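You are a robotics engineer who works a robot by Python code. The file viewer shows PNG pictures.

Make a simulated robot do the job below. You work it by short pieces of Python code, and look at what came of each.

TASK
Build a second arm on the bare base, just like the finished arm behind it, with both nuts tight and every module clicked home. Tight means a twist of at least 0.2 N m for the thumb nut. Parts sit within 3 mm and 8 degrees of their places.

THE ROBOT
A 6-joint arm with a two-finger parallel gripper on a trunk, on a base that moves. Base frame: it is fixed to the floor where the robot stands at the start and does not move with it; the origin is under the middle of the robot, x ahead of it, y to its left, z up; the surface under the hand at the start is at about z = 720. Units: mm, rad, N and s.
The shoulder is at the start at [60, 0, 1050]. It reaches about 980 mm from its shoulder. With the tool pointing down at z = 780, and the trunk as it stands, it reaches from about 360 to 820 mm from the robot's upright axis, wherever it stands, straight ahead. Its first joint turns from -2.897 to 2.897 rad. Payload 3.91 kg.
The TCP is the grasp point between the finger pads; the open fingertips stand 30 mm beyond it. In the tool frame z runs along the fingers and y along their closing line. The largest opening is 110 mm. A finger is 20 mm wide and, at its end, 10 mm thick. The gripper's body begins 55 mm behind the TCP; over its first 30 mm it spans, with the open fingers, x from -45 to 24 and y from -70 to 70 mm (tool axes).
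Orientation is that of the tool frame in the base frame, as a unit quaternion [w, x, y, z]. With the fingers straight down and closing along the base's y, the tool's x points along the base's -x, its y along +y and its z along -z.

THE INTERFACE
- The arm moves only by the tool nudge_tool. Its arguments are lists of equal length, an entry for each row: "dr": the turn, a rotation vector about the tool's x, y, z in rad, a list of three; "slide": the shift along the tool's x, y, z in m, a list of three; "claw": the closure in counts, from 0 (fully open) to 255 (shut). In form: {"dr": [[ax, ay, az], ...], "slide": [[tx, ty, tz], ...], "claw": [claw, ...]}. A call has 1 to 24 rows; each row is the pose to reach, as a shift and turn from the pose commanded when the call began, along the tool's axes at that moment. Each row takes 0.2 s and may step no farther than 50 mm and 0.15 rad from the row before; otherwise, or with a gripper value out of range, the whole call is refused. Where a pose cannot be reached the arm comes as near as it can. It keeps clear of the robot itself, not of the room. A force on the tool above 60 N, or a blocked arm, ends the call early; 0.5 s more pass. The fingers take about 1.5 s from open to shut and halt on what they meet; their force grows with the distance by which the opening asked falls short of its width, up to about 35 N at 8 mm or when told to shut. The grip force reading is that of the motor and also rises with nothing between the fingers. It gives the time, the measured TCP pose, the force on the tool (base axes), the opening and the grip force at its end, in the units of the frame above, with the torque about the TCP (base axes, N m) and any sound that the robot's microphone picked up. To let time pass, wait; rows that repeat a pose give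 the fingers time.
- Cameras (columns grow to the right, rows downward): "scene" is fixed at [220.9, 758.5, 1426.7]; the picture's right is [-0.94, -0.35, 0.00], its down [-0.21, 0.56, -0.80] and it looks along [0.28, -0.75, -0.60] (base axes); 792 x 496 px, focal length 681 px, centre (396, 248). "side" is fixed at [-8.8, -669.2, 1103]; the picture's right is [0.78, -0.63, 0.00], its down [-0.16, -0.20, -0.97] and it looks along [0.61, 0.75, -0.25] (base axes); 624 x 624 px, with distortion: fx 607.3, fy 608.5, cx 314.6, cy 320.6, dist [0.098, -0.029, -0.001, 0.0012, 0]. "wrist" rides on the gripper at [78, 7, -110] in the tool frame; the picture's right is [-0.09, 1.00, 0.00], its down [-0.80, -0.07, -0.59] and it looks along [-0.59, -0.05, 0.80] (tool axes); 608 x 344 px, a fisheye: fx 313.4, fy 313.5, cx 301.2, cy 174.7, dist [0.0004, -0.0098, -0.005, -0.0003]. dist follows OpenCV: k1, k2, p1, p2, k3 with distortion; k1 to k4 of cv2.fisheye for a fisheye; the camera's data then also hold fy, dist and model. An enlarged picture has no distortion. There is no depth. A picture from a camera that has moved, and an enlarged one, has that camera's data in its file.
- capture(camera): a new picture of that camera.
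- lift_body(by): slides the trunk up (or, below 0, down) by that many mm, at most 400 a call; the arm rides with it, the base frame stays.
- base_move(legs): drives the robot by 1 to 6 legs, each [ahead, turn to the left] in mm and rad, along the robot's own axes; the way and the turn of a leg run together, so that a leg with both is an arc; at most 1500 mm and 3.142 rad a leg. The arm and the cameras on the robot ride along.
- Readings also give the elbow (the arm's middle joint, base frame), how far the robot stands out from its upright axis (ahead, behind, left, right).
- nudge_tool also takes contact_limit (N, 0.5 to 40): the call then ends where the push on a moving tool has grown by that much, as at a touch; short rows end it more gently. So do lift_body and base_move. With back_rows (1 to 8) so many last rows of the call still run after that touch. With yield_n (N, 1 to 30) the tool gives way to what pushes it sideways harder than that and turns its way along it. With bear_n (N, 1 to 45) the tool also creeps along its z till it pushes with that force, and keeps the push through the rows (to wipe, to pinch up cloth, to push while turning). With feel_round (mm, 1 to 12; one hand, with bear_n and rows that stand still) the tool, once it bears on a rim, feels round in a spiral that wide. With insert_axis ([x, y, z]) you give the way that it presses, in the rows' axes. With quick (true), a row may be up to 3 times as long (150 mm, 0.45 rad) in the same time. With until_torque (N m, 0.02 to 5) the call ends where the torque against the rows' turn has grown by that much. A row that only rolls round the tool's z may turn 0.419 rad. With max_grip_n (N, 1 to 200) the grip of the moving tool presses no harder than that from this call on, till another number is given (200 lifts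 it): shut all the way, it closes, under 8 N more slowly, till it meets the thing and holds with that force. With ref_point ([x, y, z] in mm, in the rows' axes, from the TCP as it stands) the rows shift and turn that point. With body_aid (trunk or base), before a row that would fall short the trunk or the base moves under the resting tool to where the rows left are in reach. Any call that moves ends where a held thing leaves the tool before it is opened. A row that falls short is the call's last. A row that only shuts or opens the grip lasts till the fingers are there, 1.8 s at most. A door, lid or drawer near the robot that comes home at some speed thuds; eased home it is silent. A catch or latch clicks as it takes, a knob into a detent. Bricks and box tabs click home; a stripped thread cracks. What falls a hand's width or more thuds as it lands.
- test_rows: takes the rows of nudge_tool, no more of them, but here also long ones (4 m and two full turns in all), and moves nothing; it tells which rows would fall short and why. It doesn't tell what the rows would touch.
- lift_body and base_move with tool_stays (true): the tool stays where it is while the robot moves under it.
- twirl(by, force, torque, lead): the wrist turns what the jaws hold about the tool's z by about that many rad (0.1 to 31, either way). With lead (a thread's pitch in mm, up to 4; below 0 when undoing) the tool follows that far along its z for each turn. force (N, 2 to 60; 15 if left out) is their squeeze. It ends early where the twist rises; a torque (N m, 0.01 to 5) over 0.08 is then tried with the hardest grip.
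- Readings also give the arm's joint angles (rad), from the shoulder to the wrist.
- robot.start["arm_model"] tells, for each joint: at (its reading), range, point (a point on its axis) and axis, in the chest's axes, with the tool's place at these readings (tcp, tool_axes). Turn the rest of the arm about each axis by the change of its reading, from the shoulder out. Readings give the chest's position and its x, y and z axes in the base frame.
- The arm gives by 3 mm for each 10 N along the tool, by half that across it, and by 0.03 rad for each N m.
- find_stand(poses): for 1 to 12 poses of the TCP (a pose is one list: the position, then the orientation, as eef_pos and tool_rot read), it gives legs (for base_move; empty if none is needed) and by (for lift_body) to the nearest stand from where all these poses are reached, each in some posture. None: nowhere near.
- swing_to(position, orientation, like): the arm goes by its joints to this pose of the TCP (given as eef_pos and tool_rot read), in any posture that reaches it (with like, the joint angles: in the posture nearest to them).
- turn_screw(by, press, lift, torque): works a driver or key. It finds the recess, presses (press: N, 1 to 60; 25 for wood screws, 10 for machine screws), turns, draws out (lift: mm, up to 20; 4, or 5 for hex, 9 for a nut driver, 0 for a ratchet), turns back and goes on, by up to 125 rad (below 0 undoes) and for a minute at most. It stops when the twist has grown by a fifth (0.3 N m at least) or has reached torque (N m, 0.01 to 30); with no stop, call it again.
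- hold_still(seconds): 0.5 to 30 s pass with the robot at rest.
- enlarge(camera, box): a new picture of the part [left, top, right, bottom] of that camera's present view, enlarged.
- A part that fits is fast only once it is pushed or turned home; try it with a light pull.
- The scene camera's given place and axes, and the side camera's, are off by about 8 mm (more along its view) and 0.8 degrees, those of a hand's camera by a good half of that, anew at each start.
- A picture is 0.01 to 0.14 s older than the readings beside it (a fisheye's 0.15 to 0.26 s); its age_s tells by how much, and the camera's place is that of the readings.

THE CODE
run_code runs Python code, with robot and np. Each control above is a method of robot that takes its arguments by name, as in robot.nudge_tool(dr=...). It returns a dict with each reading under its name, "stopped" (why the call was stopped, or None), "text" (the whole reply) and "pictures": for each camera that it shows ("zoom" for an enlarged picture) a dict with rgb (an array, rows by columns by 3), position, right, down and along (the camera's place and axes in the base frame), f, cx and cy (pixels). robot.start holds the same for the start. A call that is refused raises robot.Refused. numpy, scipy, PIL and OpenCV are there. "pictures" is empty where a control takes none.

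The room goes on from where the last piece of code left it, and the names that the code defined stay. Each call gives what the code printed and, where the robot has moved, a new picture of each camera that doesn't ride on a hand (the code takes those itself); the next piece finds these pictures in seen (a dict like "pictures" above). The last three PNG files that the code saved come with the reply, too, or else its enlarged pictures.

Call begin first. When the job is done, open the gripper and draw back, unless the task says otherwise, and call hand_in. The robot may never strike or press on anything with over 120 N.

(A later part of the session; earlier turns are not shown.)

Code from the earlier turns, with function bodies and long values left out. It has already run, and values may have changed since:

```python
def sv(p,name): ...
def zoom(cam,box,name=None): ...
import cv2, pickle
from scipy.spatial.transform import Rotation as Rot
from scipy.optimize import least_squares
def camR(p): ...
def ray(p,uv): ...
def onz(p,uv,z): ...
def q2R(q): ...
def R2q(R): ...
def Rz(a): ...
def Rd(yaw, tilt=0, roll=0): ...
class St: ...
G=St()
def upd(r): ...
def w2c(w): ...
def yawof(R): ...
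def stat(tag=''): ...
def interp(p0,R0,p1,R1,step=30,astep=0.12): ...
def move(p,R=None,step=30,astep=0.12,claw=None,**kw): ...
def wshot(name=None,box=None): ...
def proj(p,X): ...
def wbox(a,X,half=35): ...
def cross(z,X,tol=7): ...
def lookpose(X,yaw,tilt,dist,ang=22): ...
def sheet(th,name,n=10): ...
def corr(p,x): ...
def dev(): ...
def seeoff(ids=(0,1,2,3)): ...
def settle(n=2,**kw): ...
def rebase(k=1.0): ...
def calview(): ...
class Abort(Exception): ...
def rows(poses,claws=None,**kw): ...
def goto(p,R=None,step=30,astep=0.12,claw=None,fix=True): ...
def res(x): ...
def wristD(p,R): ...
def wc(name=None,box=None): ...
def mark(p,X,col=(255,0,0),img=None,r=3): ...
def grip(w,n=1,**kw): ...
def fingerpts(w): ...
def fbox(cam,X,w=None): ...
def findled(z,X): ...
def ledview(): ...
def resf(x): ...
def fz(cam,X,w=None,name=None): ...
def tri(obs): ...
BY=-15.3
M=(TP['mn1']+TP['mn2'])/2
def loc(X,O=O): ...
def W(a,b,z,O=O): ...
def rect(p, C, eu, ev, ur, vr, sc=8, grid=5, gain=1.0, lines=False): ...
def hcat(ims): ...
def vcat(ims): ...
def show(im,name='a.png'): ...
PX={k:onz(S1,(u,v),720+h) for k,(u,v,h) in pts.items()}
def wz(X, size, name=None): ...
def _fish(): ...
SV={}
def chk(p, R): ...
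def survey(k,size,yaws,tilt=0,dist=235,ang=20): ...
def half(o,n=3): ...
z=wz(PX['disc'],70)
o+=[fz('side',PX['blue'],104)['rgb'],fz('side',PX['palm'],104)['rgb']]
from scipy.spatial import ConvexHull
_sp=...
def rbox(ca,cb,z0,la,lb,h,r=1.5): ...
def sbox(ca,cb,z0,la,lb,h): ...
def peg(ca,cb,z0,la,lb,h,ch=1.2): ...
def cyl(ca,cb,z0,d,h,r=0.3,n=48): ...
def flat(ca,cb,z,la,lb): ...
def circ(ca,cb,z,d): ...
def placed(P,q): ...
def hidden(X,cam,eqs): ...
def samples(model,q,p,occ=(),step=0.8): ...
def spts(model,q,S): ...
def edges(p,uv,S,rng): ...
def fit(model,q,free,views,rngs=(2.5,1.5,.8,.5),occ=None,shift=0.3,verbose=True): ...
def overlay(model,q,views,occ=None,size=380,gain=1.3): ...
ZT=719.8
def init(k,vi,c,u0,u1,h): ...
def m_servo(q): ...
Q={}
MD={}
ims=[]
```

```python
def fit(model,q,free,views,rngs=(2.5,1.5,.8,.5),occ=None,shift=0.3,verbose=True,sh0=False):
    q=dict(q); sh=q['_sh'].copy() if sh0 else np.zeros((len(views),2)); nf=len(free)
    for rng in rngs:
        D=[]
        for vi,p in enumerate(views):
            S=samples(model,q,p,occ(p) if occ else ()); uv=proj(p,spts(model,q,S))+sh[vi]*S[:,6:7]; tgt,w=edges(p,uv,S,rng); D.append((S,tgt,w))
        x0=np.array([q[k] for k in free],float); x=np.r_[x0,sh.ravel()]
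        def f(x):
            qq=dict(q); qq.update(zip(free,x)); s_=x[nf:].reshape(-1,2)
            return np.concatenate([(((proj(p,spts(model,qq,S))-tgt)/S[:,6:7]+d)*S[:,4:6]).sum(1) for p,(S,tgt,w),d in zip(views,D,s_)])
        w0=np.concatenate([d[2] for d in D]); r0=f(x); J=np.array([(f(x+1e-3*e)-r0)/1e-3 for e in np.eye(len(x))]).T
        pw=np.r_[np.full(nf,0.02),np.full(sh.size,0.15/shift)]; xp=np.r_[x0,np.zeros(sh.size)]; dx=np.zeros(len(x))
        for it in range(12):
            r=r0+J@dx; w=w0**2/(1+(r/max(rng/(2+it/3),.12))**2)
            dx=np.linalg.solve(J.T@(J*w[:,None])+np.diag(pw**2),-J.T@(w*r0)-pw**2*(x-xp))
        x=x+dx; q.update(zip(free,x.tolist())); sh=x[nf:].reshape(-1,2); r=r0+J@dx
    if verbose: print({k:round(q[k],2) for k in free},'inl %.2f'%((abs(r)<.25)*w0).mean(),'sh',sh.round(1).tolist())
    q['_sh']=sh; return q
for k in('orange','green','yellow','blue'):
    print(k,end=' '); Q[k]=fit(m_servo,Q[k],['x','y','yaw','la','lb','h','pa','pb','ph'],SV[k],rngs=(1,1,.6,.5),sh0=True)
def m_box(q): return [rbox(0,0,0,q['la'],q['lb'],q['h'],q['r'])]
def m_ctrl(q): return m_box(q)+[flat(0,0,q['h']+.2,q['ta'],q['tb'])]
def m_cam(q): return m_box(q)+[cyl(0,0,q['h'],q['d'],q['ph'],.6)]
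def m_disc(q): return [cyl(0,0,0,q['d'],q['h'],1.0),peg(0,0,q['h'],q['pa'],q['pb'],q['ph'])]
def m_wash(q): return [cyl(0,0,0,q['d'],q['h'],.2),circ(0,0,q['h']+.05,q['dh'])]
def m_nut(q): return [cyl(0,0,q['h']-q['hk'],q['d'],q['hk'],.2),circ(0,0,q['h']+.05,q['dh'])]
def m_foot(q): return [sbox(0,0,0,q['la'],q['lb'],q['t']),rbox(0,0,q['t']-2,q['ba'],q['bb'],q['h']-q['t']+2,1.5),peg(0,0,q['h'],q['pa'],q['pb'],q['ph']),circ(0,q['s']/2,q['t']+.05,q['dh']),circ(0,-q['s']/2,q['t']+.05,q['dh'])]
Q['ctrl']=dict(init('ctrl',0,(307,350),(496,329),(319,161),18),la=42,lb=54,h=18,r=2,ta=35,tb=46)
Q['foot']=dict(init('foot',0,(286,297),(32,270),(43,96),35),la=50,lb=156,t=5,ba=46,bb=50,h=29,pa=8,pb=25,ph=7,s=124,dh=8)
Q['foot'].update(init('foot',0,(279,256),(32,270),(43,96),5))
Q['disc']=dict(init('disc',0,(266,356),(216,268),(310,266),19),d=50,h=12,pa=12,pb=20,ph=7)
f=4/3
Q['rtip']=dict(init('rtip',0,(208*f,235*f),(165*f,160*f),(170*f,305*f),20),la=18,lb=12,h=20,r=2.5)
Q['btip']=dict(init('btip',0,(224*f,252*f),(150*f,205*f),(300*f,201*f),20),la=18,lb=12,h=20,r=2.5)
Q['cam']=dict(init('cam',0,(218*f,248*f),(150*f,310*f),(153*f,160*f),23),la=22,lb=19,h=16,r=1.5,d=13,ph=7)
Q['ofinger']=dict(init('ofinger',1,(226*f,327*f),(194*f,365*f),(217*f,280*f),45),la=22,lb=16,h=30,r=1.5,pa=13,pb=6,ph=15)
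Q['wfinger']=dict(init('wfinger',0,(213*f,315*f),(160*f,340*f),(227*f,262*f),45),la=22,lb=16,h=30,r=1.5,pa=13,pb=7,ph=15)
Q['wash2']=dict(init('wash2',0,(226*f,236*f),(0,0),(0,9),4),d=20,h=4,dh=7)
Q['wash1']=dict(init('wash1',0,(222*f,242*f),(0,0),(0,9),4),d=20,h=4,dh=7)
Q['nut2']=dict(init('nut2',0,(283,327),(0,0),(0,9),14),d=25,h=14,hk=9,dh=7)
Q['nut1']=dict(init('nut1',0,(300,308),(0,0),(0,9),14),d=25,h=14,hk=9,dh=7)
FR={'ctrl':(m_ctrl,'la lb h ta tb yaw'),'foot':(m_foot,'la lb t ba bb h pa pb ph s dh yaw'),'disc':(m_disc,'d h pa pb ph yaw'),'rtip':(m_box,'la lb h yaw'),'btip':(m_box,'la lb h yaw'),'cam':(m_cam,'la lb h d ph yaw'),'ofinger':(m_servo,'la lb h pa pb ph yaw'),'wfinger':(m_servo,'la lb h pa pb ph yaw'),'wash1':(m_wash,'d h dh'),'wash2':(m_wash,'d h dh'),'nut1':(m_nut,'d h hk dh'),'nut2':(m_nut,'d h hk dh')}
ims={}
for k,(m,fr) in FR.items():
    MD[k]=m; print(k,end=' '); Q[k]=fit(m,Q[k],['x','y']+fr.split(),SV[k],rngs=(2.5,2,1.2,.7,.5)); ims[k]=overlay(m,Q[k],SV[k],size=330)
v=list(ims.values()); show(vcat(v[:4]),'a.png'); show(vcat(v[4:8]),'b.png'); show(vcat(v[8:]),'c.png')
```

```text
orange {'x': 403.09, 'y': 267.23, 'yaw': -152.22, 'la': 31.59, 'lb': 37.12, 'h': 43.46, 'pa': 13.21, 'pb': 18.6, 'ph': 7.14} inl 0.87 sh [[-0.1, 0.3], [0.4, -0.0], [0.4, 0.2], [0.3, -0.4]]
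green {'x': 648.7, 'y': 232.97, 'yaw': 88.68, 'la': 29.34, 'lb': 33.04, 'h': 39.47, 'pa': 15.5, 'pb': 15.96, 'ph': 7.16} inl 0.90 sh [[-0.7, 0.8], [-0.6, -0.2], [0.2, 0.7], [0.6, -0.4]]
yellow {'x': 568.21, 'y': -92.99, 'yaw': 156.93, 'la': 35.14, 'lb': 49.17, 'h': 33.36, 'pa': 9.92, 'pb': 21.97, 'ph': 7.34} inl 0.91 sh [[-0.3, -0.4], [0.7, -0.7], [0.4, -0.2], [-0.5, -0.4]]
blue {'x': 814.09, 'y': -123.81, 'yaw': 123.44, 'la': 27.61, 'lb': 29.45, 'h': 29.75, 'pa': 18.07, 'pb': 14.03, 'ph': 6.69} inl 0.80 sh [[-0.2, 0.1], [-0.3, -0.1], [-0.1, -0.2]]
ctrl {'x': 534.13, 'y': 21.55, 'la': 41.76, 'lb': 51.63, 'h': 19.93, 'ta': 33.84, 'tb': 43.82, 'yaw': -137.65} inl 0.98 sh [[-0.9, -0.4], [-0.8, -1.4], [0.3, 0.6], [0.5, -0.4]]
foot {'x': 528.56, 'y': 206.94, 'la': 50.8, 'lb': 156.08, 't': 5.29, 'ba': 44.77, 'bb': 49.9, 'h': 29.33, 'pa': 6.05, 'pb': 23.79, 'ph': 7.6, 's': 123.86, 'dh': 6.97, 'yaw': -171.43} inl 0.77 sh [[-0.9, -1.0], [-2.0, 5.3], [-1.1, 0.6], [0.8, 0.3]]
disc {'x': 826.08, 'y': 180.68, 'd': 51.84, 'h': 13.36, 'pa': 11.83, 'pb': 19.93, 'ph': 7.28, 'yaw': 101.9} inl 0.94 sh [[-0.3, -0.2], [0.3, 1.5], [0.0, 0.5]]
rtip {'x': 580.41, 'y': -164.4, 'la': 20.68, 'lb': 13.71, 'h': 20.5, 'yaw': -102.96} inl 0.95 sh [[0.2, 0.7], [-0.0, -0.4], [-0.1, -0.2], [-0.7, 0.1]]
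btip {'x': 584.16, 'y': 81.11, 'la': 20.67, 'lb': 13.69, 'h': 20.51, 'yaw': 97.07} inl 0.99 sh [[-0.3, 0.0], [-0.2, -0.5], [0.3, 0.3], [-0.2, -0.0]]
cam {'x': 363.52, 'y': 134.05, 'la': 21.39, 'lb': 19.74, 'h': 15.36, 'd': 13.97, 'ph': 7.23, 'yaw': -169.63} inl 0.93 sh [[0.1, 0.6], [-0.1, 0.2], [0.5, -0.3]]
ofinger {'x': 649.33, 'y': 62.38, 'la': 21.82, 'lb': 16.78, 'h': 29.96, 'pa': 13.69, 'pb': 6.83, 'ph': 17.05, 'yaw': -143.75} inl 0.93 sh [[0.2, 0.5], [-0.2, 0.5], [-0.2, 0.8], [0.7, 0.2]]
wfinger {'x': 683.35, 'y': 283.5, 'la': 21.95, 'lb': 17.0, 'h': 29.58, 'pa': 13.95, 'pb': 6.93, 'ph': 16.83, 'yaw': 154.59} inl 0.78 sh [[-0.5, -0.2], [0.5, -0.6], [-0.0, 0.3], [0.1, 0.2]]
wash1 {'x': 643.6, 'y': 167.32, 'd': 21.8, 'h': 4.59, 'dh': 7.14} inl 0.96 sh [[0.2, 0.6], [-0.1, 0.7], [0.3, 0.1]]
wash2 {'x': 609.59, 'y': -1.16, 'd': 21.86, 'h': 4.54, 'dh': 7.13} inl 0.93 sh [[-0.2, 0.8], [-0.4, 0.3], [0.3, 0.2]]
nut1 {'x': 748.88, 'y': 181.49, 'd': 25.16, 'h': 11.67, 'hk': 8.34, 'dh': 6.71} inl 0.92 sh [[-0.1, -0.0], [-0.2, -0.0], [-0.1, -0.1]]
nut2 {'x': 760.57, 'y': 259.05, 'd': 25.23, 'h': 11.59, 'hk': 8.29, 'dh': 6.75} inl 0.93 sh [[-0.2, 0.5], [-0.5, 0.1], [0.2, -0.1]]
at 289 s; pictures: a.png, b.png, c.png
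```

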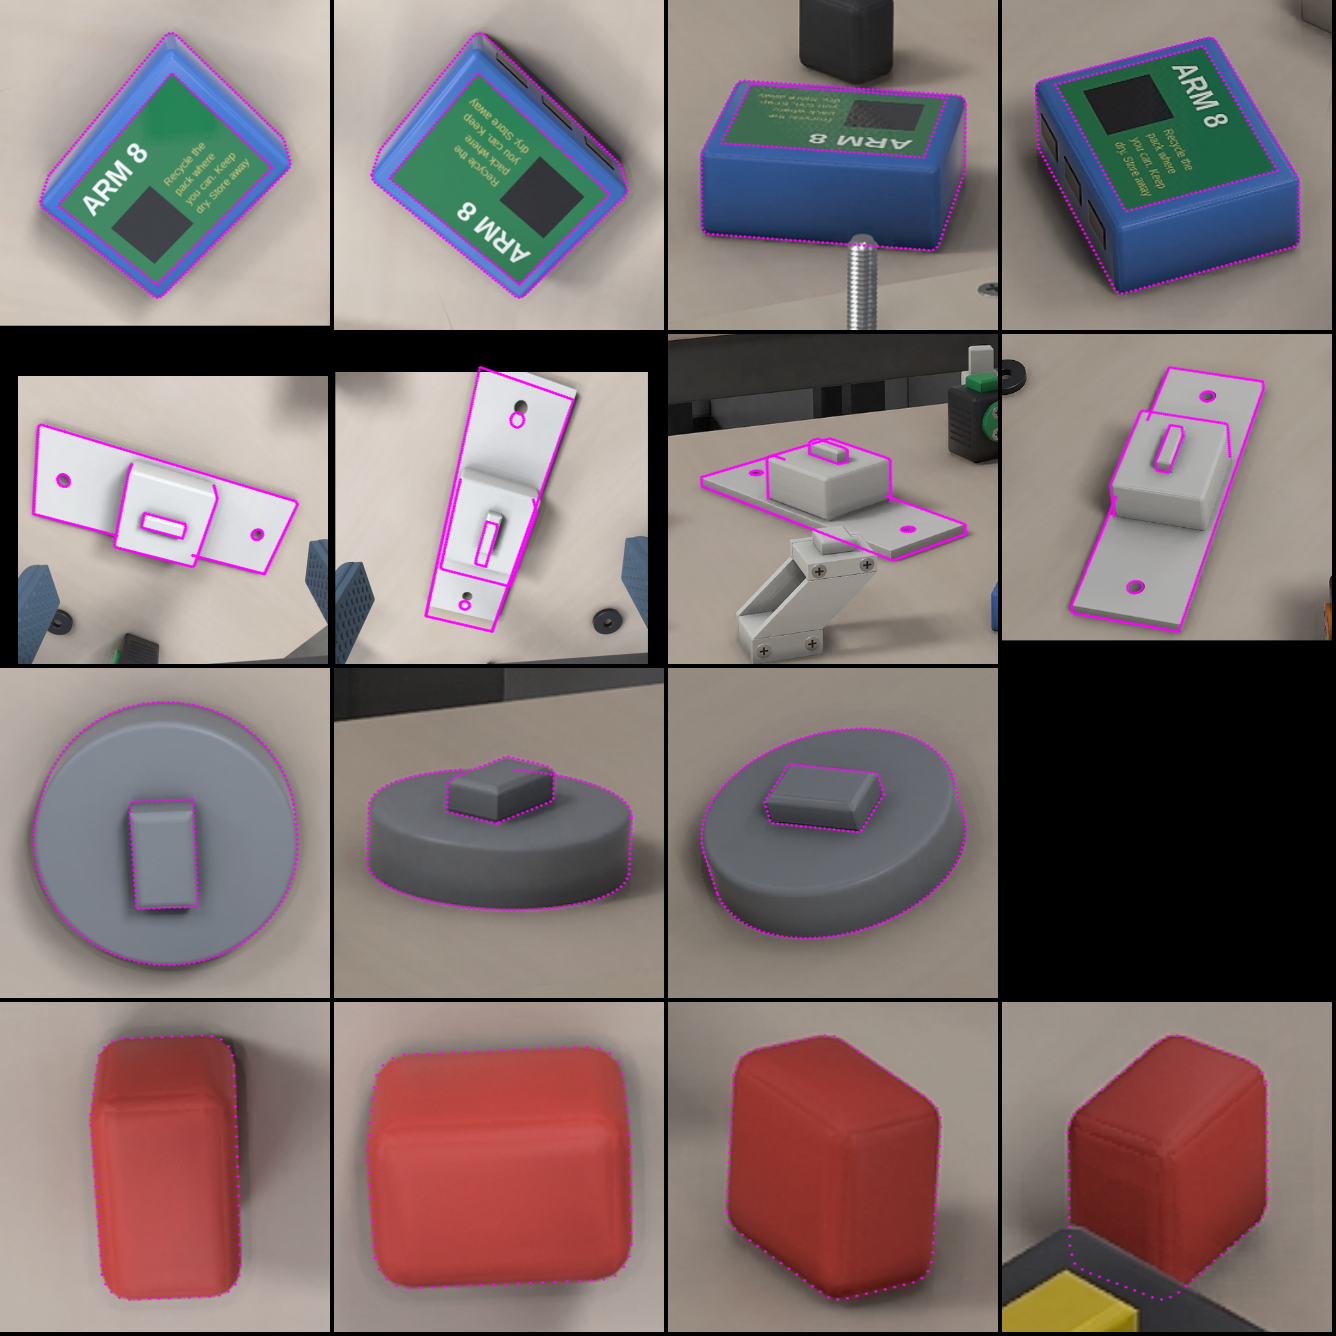

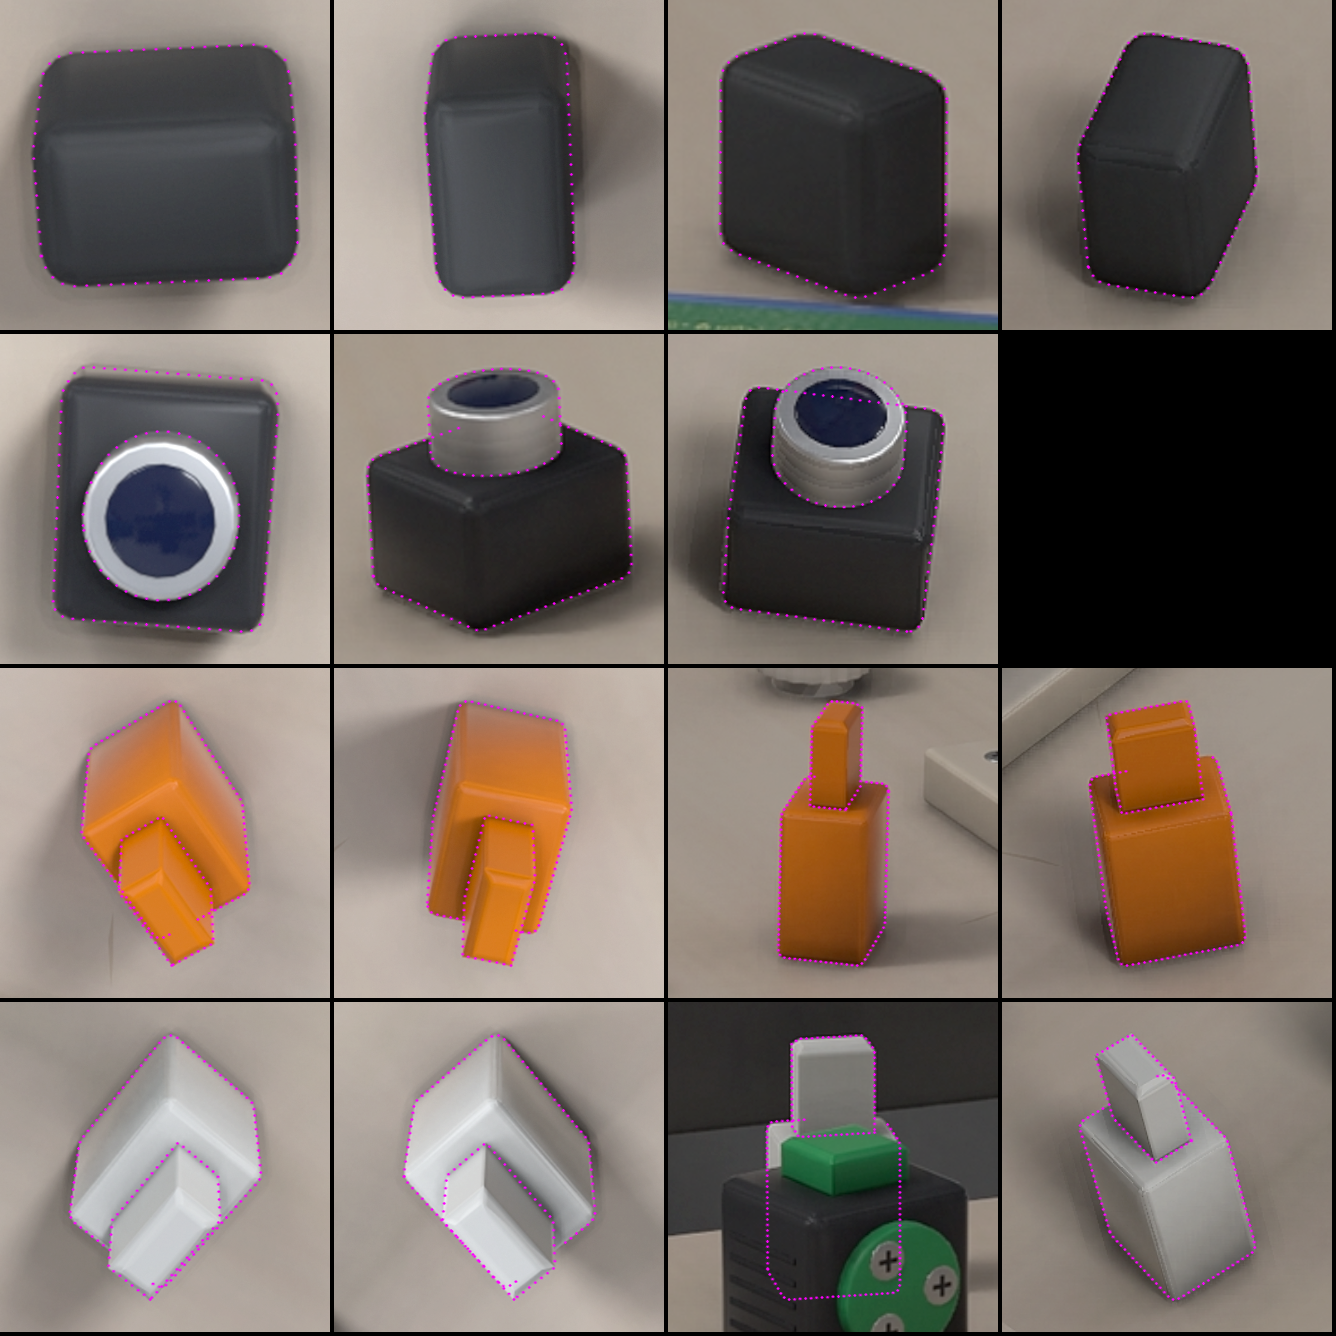

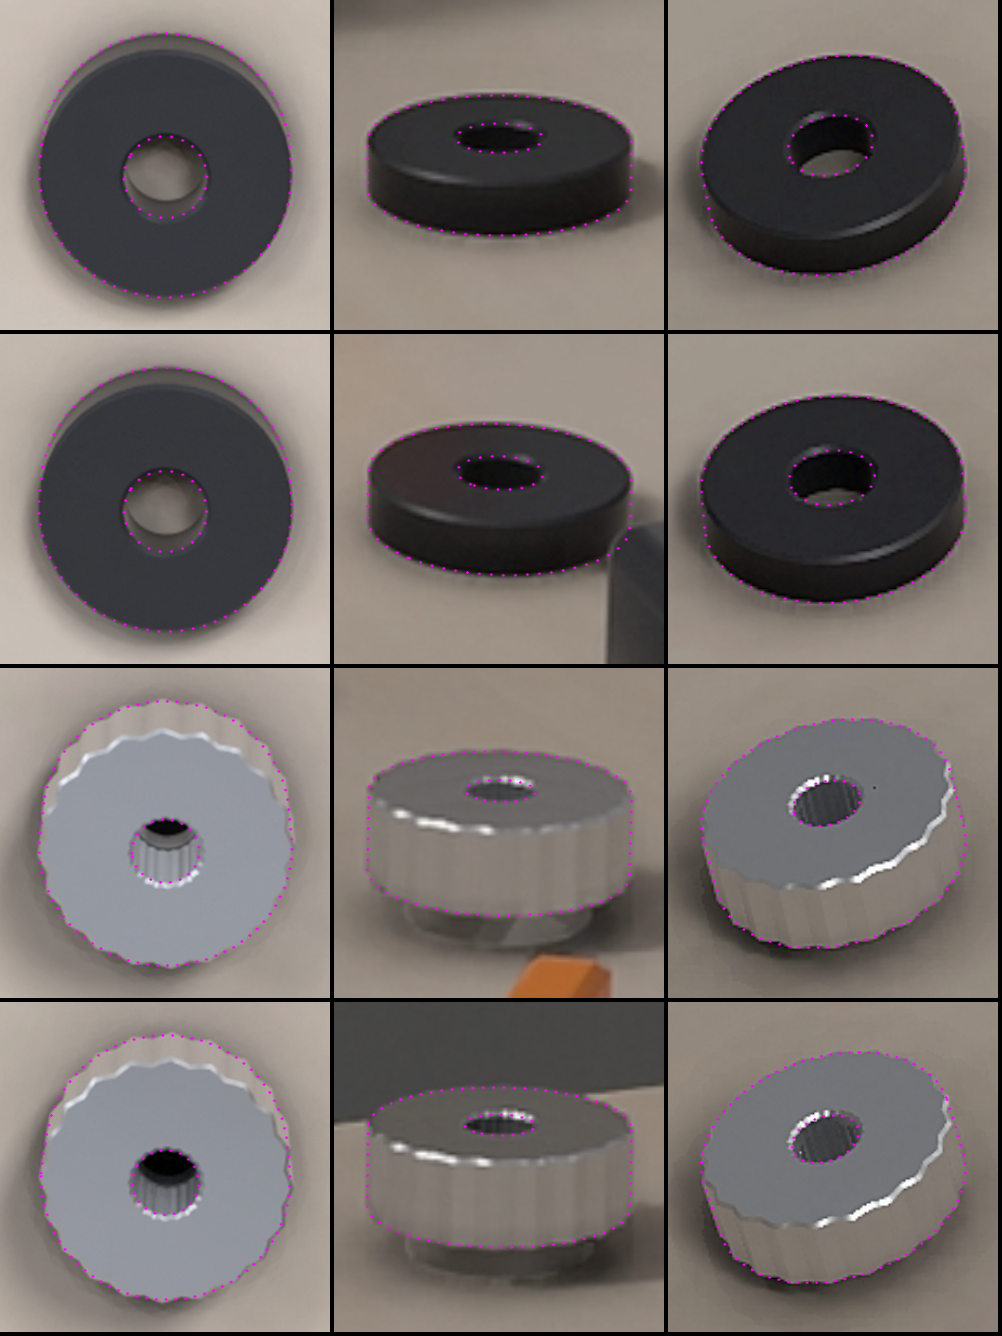

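```python
ZT=719.4
def m_link(q):
    B=sbox(0,0,0,q['la'],q['lb'],q['hb']); T=sbox(0,q['o'],q['h']-q['ht'],q['la'],q['lb'],q['ht'])
    return [B,T,np.vstack([B[1::2],T[0::2]]),peg(0,q['o'],q['h'],q['pa'],q['pb'],q['ph'])]
def m_palm(q): return [rbox(0,0,0,q['la'],q['lb'],q['h'],q['r']),peg(0,0,q['h'],q['pa'],q['pb'],q['ph']),peg(0,q['s'],q['h'],q['pa1'],q['pb1'],q['ph']),peg(0,-q['s'],q['h'],q['pa2'],q['pb2'],q['ph'])]
def m_peg(q): return [peg(0,0,0,q['pa'],q['pb'],q['ph'])]
q=dict(init('slink',1,(211,405),(312,275),(340,477),51),la=32,lb=32,hb=12,ht=8,h=44,o=-26,pa=17,pb=15,ph=7); e=Rz(q['yaw'])[:,1]; q['x']+=26*e[0]; q['y']+=26*e[1]; Q['slink']=q
q=dict(init('llink',1,(206,422),(342,462),(293,287),65),la=32,lb=36,hb=12,ht=8,h=58,o=20,pa=15,pb=17,ph=7); e=Rz(q['yaw'])[:,1]; q['x']-=20*e[0]; q['y']-=20*e[1]; Q['llink']=q
Q['palm']=dict(init('palm',1,(315,352),(277,120),(424,150),21),la=26,lb=76,h=14,r=1.5,s=27,pa=13,pb=11,ph=7,pa1=11,pb1=9,pa2=16,pb2=7)
Q['peg']=dict(init('peg',0,(221*4/3,232*4/3),(132*4/3,180*4/3),(142*4/3,298*4/3),19),pa=17,pb=26,ph=7); Q['peg']['z']=731.4
for k in Q:
    if k!='peg':
        if abs(Q[k]['z']-ZT)>.01 and 'h' in Q[k]: Q[k]['h']+=0.4
        Q[k]['z']=ZT
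Q['foot'].update(x=527.8,y=208.5,t=5.5,pa=7)
FR2={'foot':FR['foot'],'slink':(m_link,'la lb h o pa pb ph yaw hb ht'),'llink':(m_link,'la lb h o pa pb ph yaw hb ht'),'palm':(m_palm,'la lb h s pa pb ph pa1 pb1 pa2 pb2 yaw'),'peg':(m_peg,'pa pb ph yaw')}
ims={}
for k,(m,fr) in FR2.items():
    MD[k]=m; print(k,end=' '); Q[k]=fit(m,Q[k],['x','y']+fr.split(),SV[k],rngs=(2.5,2,1.2,.7,.5),shift=.15 if k=='foot' else .3); ims[k]=overlay(m,Q[k],SV[k],size=380)
v=list(ims.values()); show(vcat(v[:3]),'a.png'); show(vcat(v[3:]),'b.png'); print(loc([Q['peg']['x'],Q['peg']['y'],0]))
```

```text
foot {'x': 527.89, 'y': 207.16, 'la': 50.84, 'lb': 156.05, 't': 5.17, 'ba': 45.46, 'bb': 49.87, 'h': 28.99, 'pa': 6.71, 'pb': 23.87, 'ph': 7.33, 's': 123.99, 'dh': 7.08, 'yaw': -171.41} inl 0.79 sh [[-1.3, -0.3], [0.3, -0.5], [-0.6, -0.0], [0.3, -0.3]]
slink {'x': 417.28, 'y': 72.39, 'la': 31.93, 'lb': 31.69, 'h': 43.52, 'o': -26.1, 'pa': 16.35, 'pb': 14.75, 'ph': 7.35, 'yaw': 73.31, 'hb': 11.46, 'ht': 7.79} inl 0.90 sh [[0.5, -0.3], [0.1, -0.2], [-0.5, -0.1], [0.6, -0.1]]
llink {'x': 665.18, 'y': -103.14, 'la': 31.79, 'lb': 35.65, 'h': 57.93, 'o': 20.11, 'pa': 13.7, 'pb': 16.92, 'ph': 7.38, 'yaw': -139.92, 'hb': 11.95, 'ht': 7.85} inl 0.80 sh [[-0.2, -0.1], [0.8, -0.6], [-0.6, 0.1], [0.1, 0.1]]
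palm {'x': 770.37, 'y': -205.11, 'la': 26.03, 'lb': 76.1, 'h': 12.71, 's': 27.87, 'pa': 11.83, 'pb': 9.93, 'ph': 7.36, 'pa1': 13.86, 'pb1': 5.49, 'pa2': 9.84, 'pb2': 8.42, 'yaw': 108.98} inl 0.89 sh [[-0.6, -0.5], [-0.5, 1.1], [0.1, -1.1], [-0.2, -0.9]]
peg {'x': 401.71, 'y': -103.32, 'pa': 16.22, 'pb': 25.08, 'ph': 6.22, 'yaw': -15.41} inl 0.93 sh [[-0.3, 0.3], [-0.5, -0.7], [-0.0, -0.3]]
[-61.74  -0.23   0.  ]
at 289 s; pictures: a.png, b.png
```

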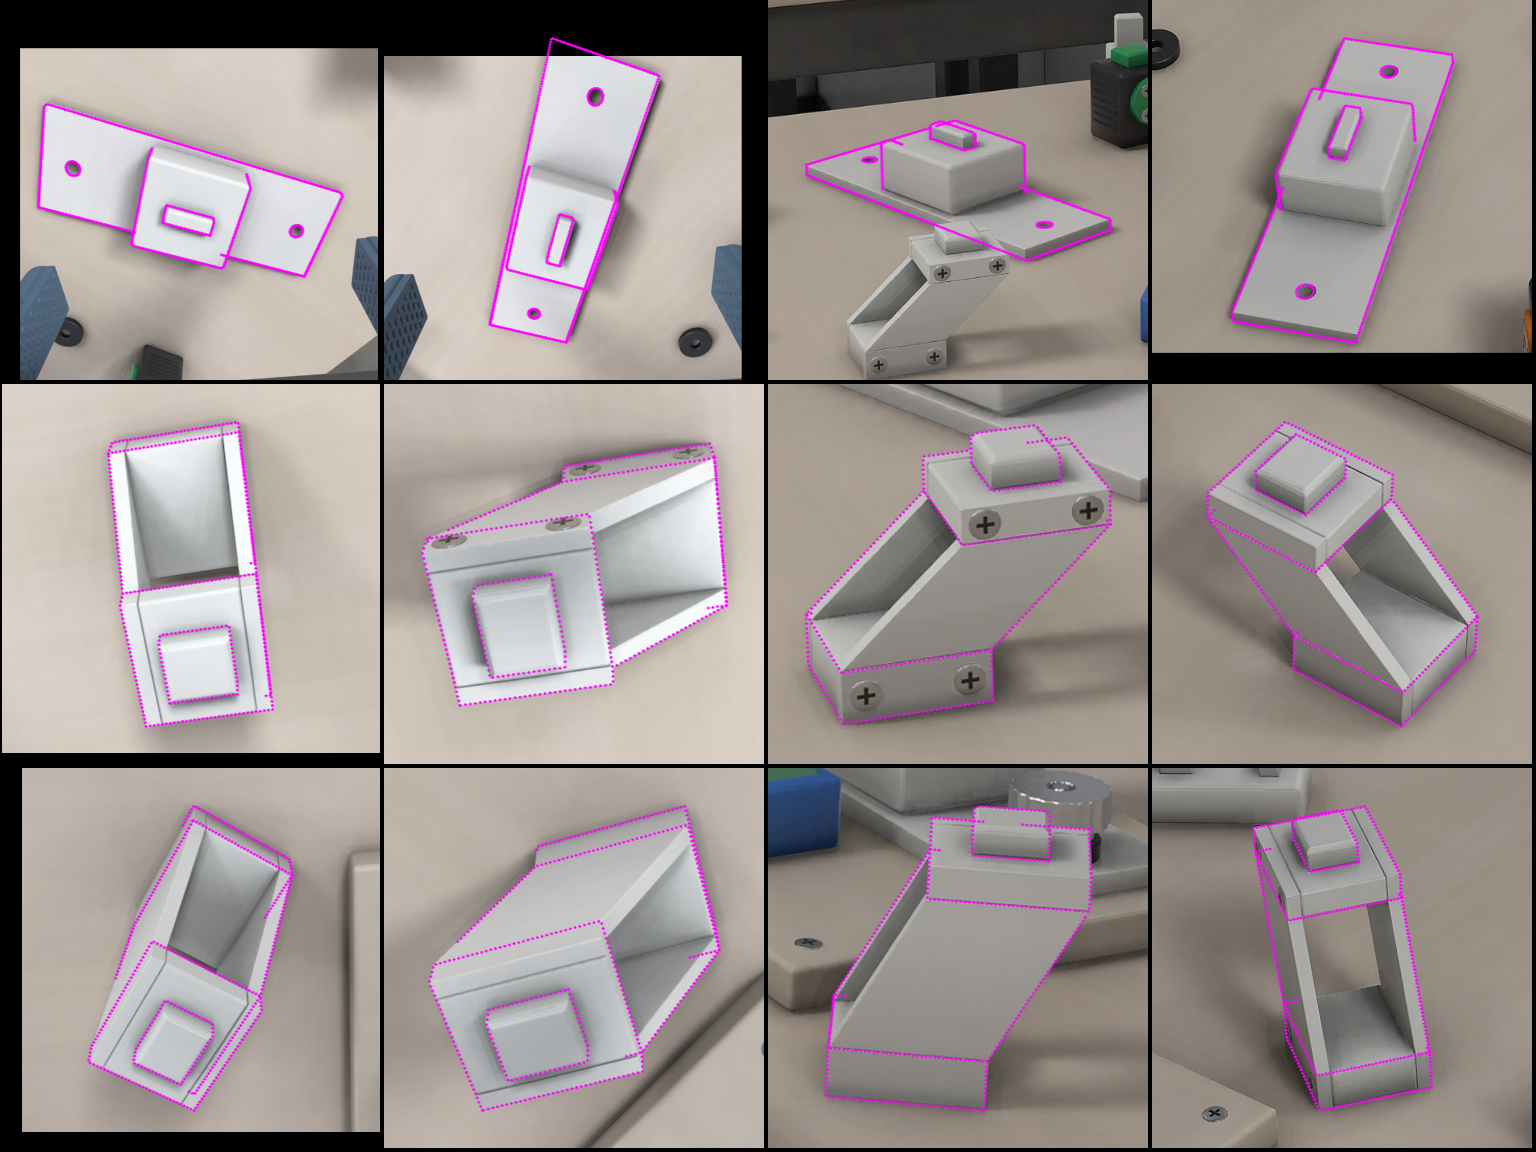

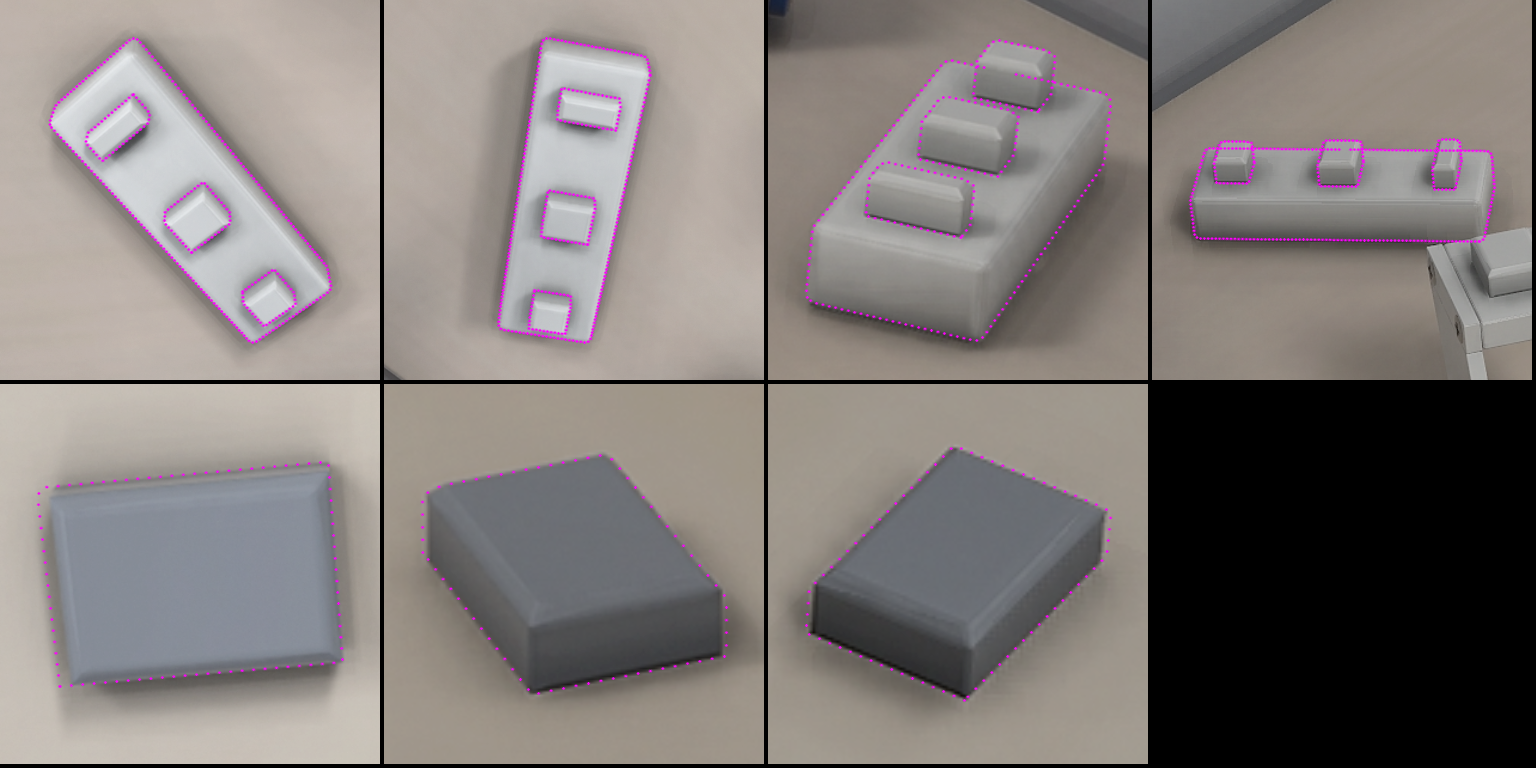

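```python
ZB=731.4
Q['foot'].update(la=51,lb=156,t=5,ba=45.5,bb=50,h=29,pa=7,pb=24,ph=7,s=124,dh=7.2)
Q['peg'].update(pa=16,pb=24,ph=6)
for k,h in dict(yellow=34,disc=14,orange=44,llink=58,green=40,slink=44,blue=30,palm=14,wfinger=30,ofinger=30,btip=21,rtip=21,cam=16,ctrl=20,nut1=12,nut2=12,wash1=5,wash2=5).items(): Q[k]['h']=h
for k in('yellow','disc','orange','llink','green','slink','blue','palm'): Q[k]['ph']=7
PL=dict(foot=(0,0,0),ctrl=(-62,0,0),wash1=(0,62,5),wash2=(0,-62,5),nut1=(0,62,10),nut2=(0,-62,10),yellow=(0,0,29),disc=(0,0,63),orange=(0,0,77),llink=(0,0,121),green=(0,20,179),slink=(0,20,219),blue=(0,-6,263),palm=(0,-6,293),cam=(0,-6,307),wfinger=(0,22,307),ofinger=(0,-34,307),btip=(0,22,337),rtip=(0,-34,337))
def at(k,org,**kw):
    X=W(PL[k][0],PL[k][1],ZB+PL[k][2],org); q={a:b for a,b in Q[k].items() if a!='_sh'}; q.update(x=X[0],y=X[1],z=X[2],yaw=BY); q.update(kw); return q
def solid(k,q): return [placed(P,q) for P in MD[k](q)]
goto([450,-330,1150],Rd(-15)); goto([420,-100,1180],Rd(-15))
MV={}
for k in PL:
    X=W(PL[k][0],PL[k][1],ZB+PL[k][2]+Q[k]['h']/2,M); MV[k]=[fz('side',X,104 if k!='foot' else 130),fz('scene',X,132 if k!='foot' else 150)]
def occf(k,org,keys=None):
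    L=[P for j in (keys or PL) if j!=k and np.linalg.norm(np.array(PL[j])-PL[k])<110 for P in solid(j,at(j,org))]
    return lambda p:L
ims=[]; MQ={}
for k in PL:
    q=fit(MD[k],at(k,M),['x','y','z']+([] if k[:3] in('was','nut','dis') else ['yaw']),MV[k],rngs=(1.5,1,.6),occ=occf(k,M),shift=.1,verbose=False); MQ[k]=q
    print(k,loc([q['x'],q['y'],q['z']-ZB],M).round(1),PL[k],round(q['yaw'],1)); ims.append(overlay(MD[k],q,MV[k],occf(k,M),size=240))
show(vcat([hcat(ims[i:i+3]) for i in range(0,len(ims),3)]))
```

```text
foot [-0.   0.1  0.2] (0, 0, 0) -15.2
ctrl [-62.1  -0.   -0.1] (-62, 0, 0) -15.1
wash1 [ 0.3 61.8  5.7] (0, 62, 5) -15.3
wash2 [ -0.1 -61.8   6.5] (0, -62, 5) -15.3
nut1 [-0.  62.1 11.5] (0, 62, 10) -15.3
nut2 [  0.  -61.9  11.7] (0, -62, 10) -15.3
yellow [ 0.1 -0.1 30.2] (0, 0, 29) -15.0
disc [-0.1  0.  63.4] (0, 0, 63) -15.3
orange [-0.   0.  77.4] (0, 0, 77) -15.7
llink [ -0.1  -0.  121. ] (0, 0, 121) -14.7
green [ -0.   19.8 178.7] (0, 20, 179) -14.9
slink [ -0.2  20.1 219.2] (0, 20, 219) -15.3
blue [ -0.4  -5.8 262.1] (0, -6, 263) -19.1
palm [  0.4  -6.7 293.1] (0, -6, 293) -13.6
cam [ -0.1  -6.1 306.9] (0, -6, 307) -14.0
wfinger [ -0.4  22.  306.7] (0, 22, 307) -15.5
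ofinger [ -0.4 -33.8 307.1] (0, -34, 307) -14.6
btip [ -0.4  22.1 337.1] (0, 22, 337) -15.6
rtip [ -0.5 -33.8 337.1] (0, -34, 337) -15.9
at 295 s; pictures: scene, side, a.png
```

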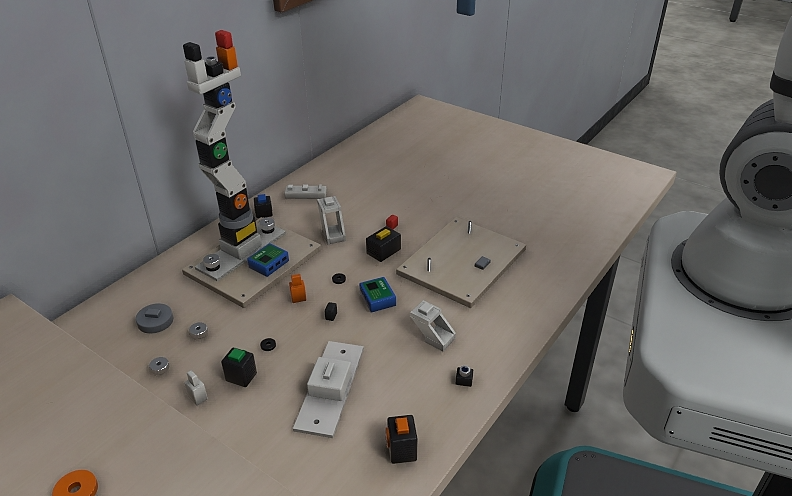

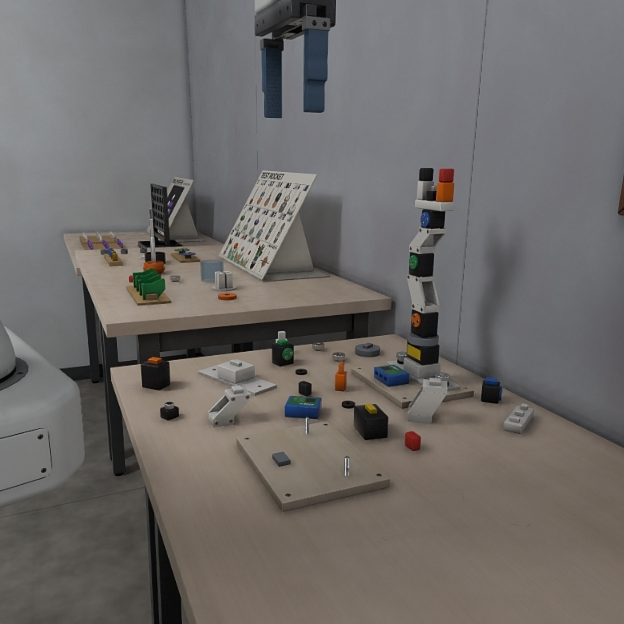

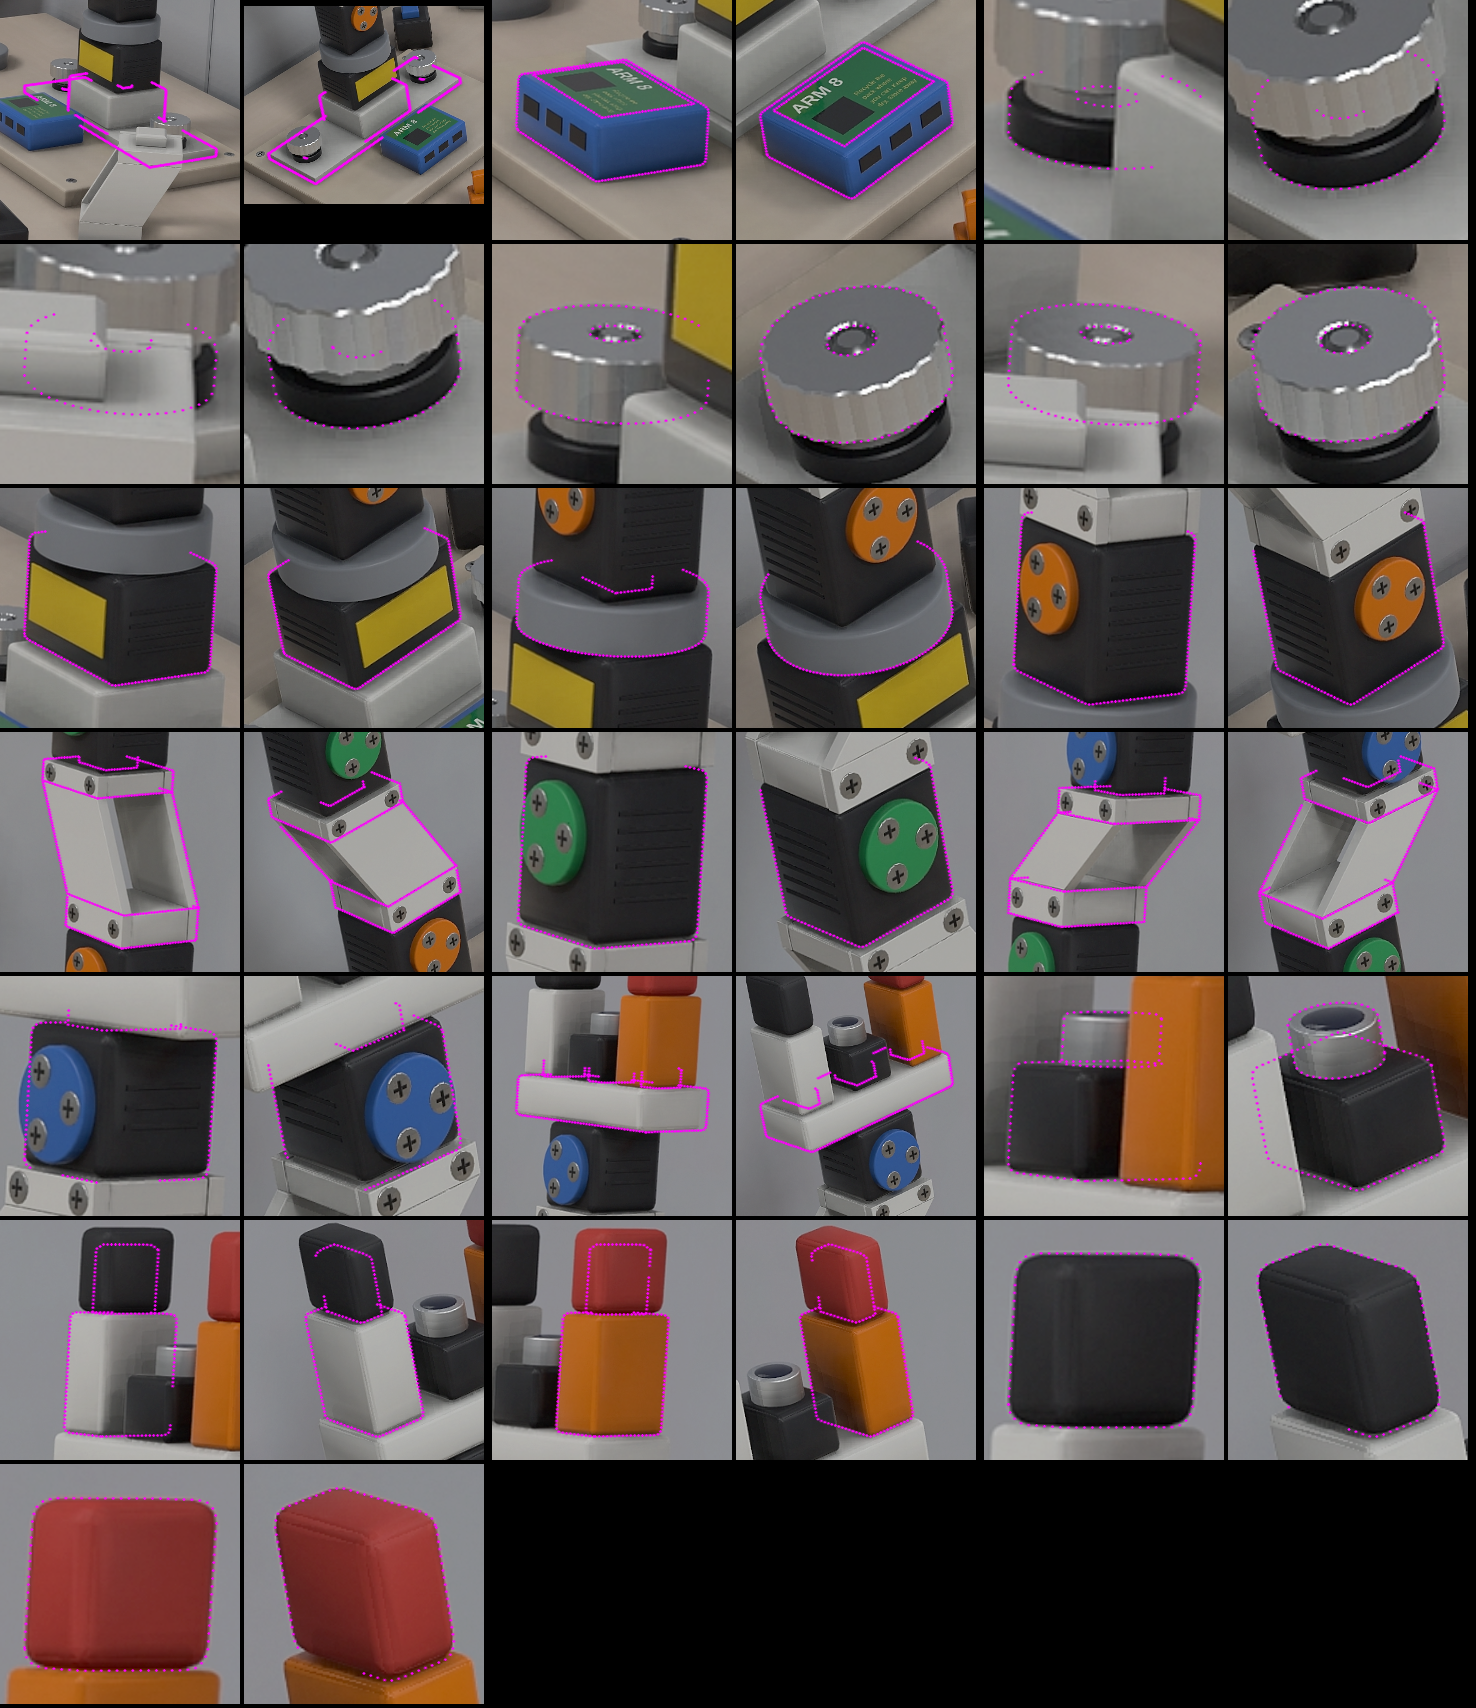

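```python
Rs=[];Ps=[]
for k in SV:
    for p in SV[k]:
        if 'tp' in p: Rs.append(p['tR'].T@camR(p))
RCT=Rot.from_matrix(np.array(Rs)).mean().as_matrix()   # corrected camera axes in the tool frame
for k in SV:
    for p in SV[k]:
        if 'tp' in p: Rt=camR(p)@RCT.T; Ps.append(Rt.T@(p['position']-p['tp']))
PCT=np.mean(Ps,0); print(PCT,np.std(Ps,0),len(Ps))
def toolof(p): Rt=camR(p)@RCT.T; return p['position']-Rt@PCT,Rt
def fingers(p,R,w):
    out=[]
    for s in(-1,1):
        for t,z0,z1 in((10.5,3,30.3),(17,-60,5)):
            out.append(np.array([p+R@[x,s*(w/2+y),z] for x in(-10.6,10.6) for y in(-.3,t) for z in(z0,z1)]))
    out.append(np.array([p+R@[x,y,z] for x in(-45,25) for y in(-70,70) for z in(-100,-54)]))
    return out
def focc(p): return fingers(G.p,G.R,G.r['width'])
def qR(q): return Rz(q['yaw'])@Rot.from_rotvec(np.radians([q.get('rx',0),q.get('ry',0),0])).as_matrix()
def qp(q): return np.array([q['x'],q['y'],q['z']])
def setq(q,p,R):
    q={a:b for a,b in q.items() if a!='_sh'}; yaw=np.degrees(np.arctan2(R[1,0]-R[0,1],R[0,0]+R[1,1])); rv=np.degrees(Rot.from_matrix(Rz(-yaw)@R).as_rotvec())
    q.update(x=p[0],y=p[1],z=p[2],yaw=yaw,rx=rv[0],ry=rv[1]); return q
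def wrap(a): return (a+180)%360-180
ROUND=('wash1','wash2','nut1','nut2')
def psize(k,q):
    A=np.vstack(solid(k,q)); c=(A.min(0)+A.max(0))/2; return c,2*np.linalg.norm(A-c,axis=1).max()*1.05+8
def refine(k,name='a.png'):
    c,sz=psize(k,Q[k]); z=wz(c,sz); q=fit(MD[k],Q[k],['x','y']+([] if k in ROUND else ['yaw']),[z],rngs=(2,1.2,.7,.5),occ=focc,shift=.002,verbose=False)
    print(k,'refined',qp(q),'d',(qp(q)-qp(Q[k]))[:2],'yaw %.2f d %.2f'%(q['yaw'],q['yaw']-Q[k]['yaw']))
    if name: show(overlay(MD[k],q,[z],focc,size=600),name)
    return q,z
def zmove(z,step=10,**kw):
    return move([G.cp[0],G.cp[1],z],None,step=step,**kw)
Q['foot'].update(t=5.8,h=29.8); Q['yellow']['h']=33.6
for k in('wash1','wash2'): PL[k]=(PL[k][0],PL[k][1],6)
for k in('nut1','nut2'): PL[k]=(PL[k][0],PL[k][1],11.3)
PL['yellow']=(0,0,30)
k='foot'; gy=wrap(Q[k]['yaw']+180); print(gy)
goto([480,50,1000],Rd(0),claw=w2c(72)); goto([Q[k]['x'],Q[k]['y'],810],Rd(gy)); stat()
qf,z=refine(k)
```

```text
[  79.28    8.8  -117.41] [1.04 0.66 0.87] 32
8.589908952831962
 p [528.4 207.2 808.7] yaw 8.72 z [-0.004, -0.0, -1.0] F [0.5, -0.3, 0.0] T [-0.03, 0.0, 0.01] w 72.0 g 0.1 stop None {}
foot refined [528.61 205.9  719.4 ] d [ 0.72 -1.25] yaw -171.59 d -0.18
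at 301 s; pictures: scene, side, a.png
```

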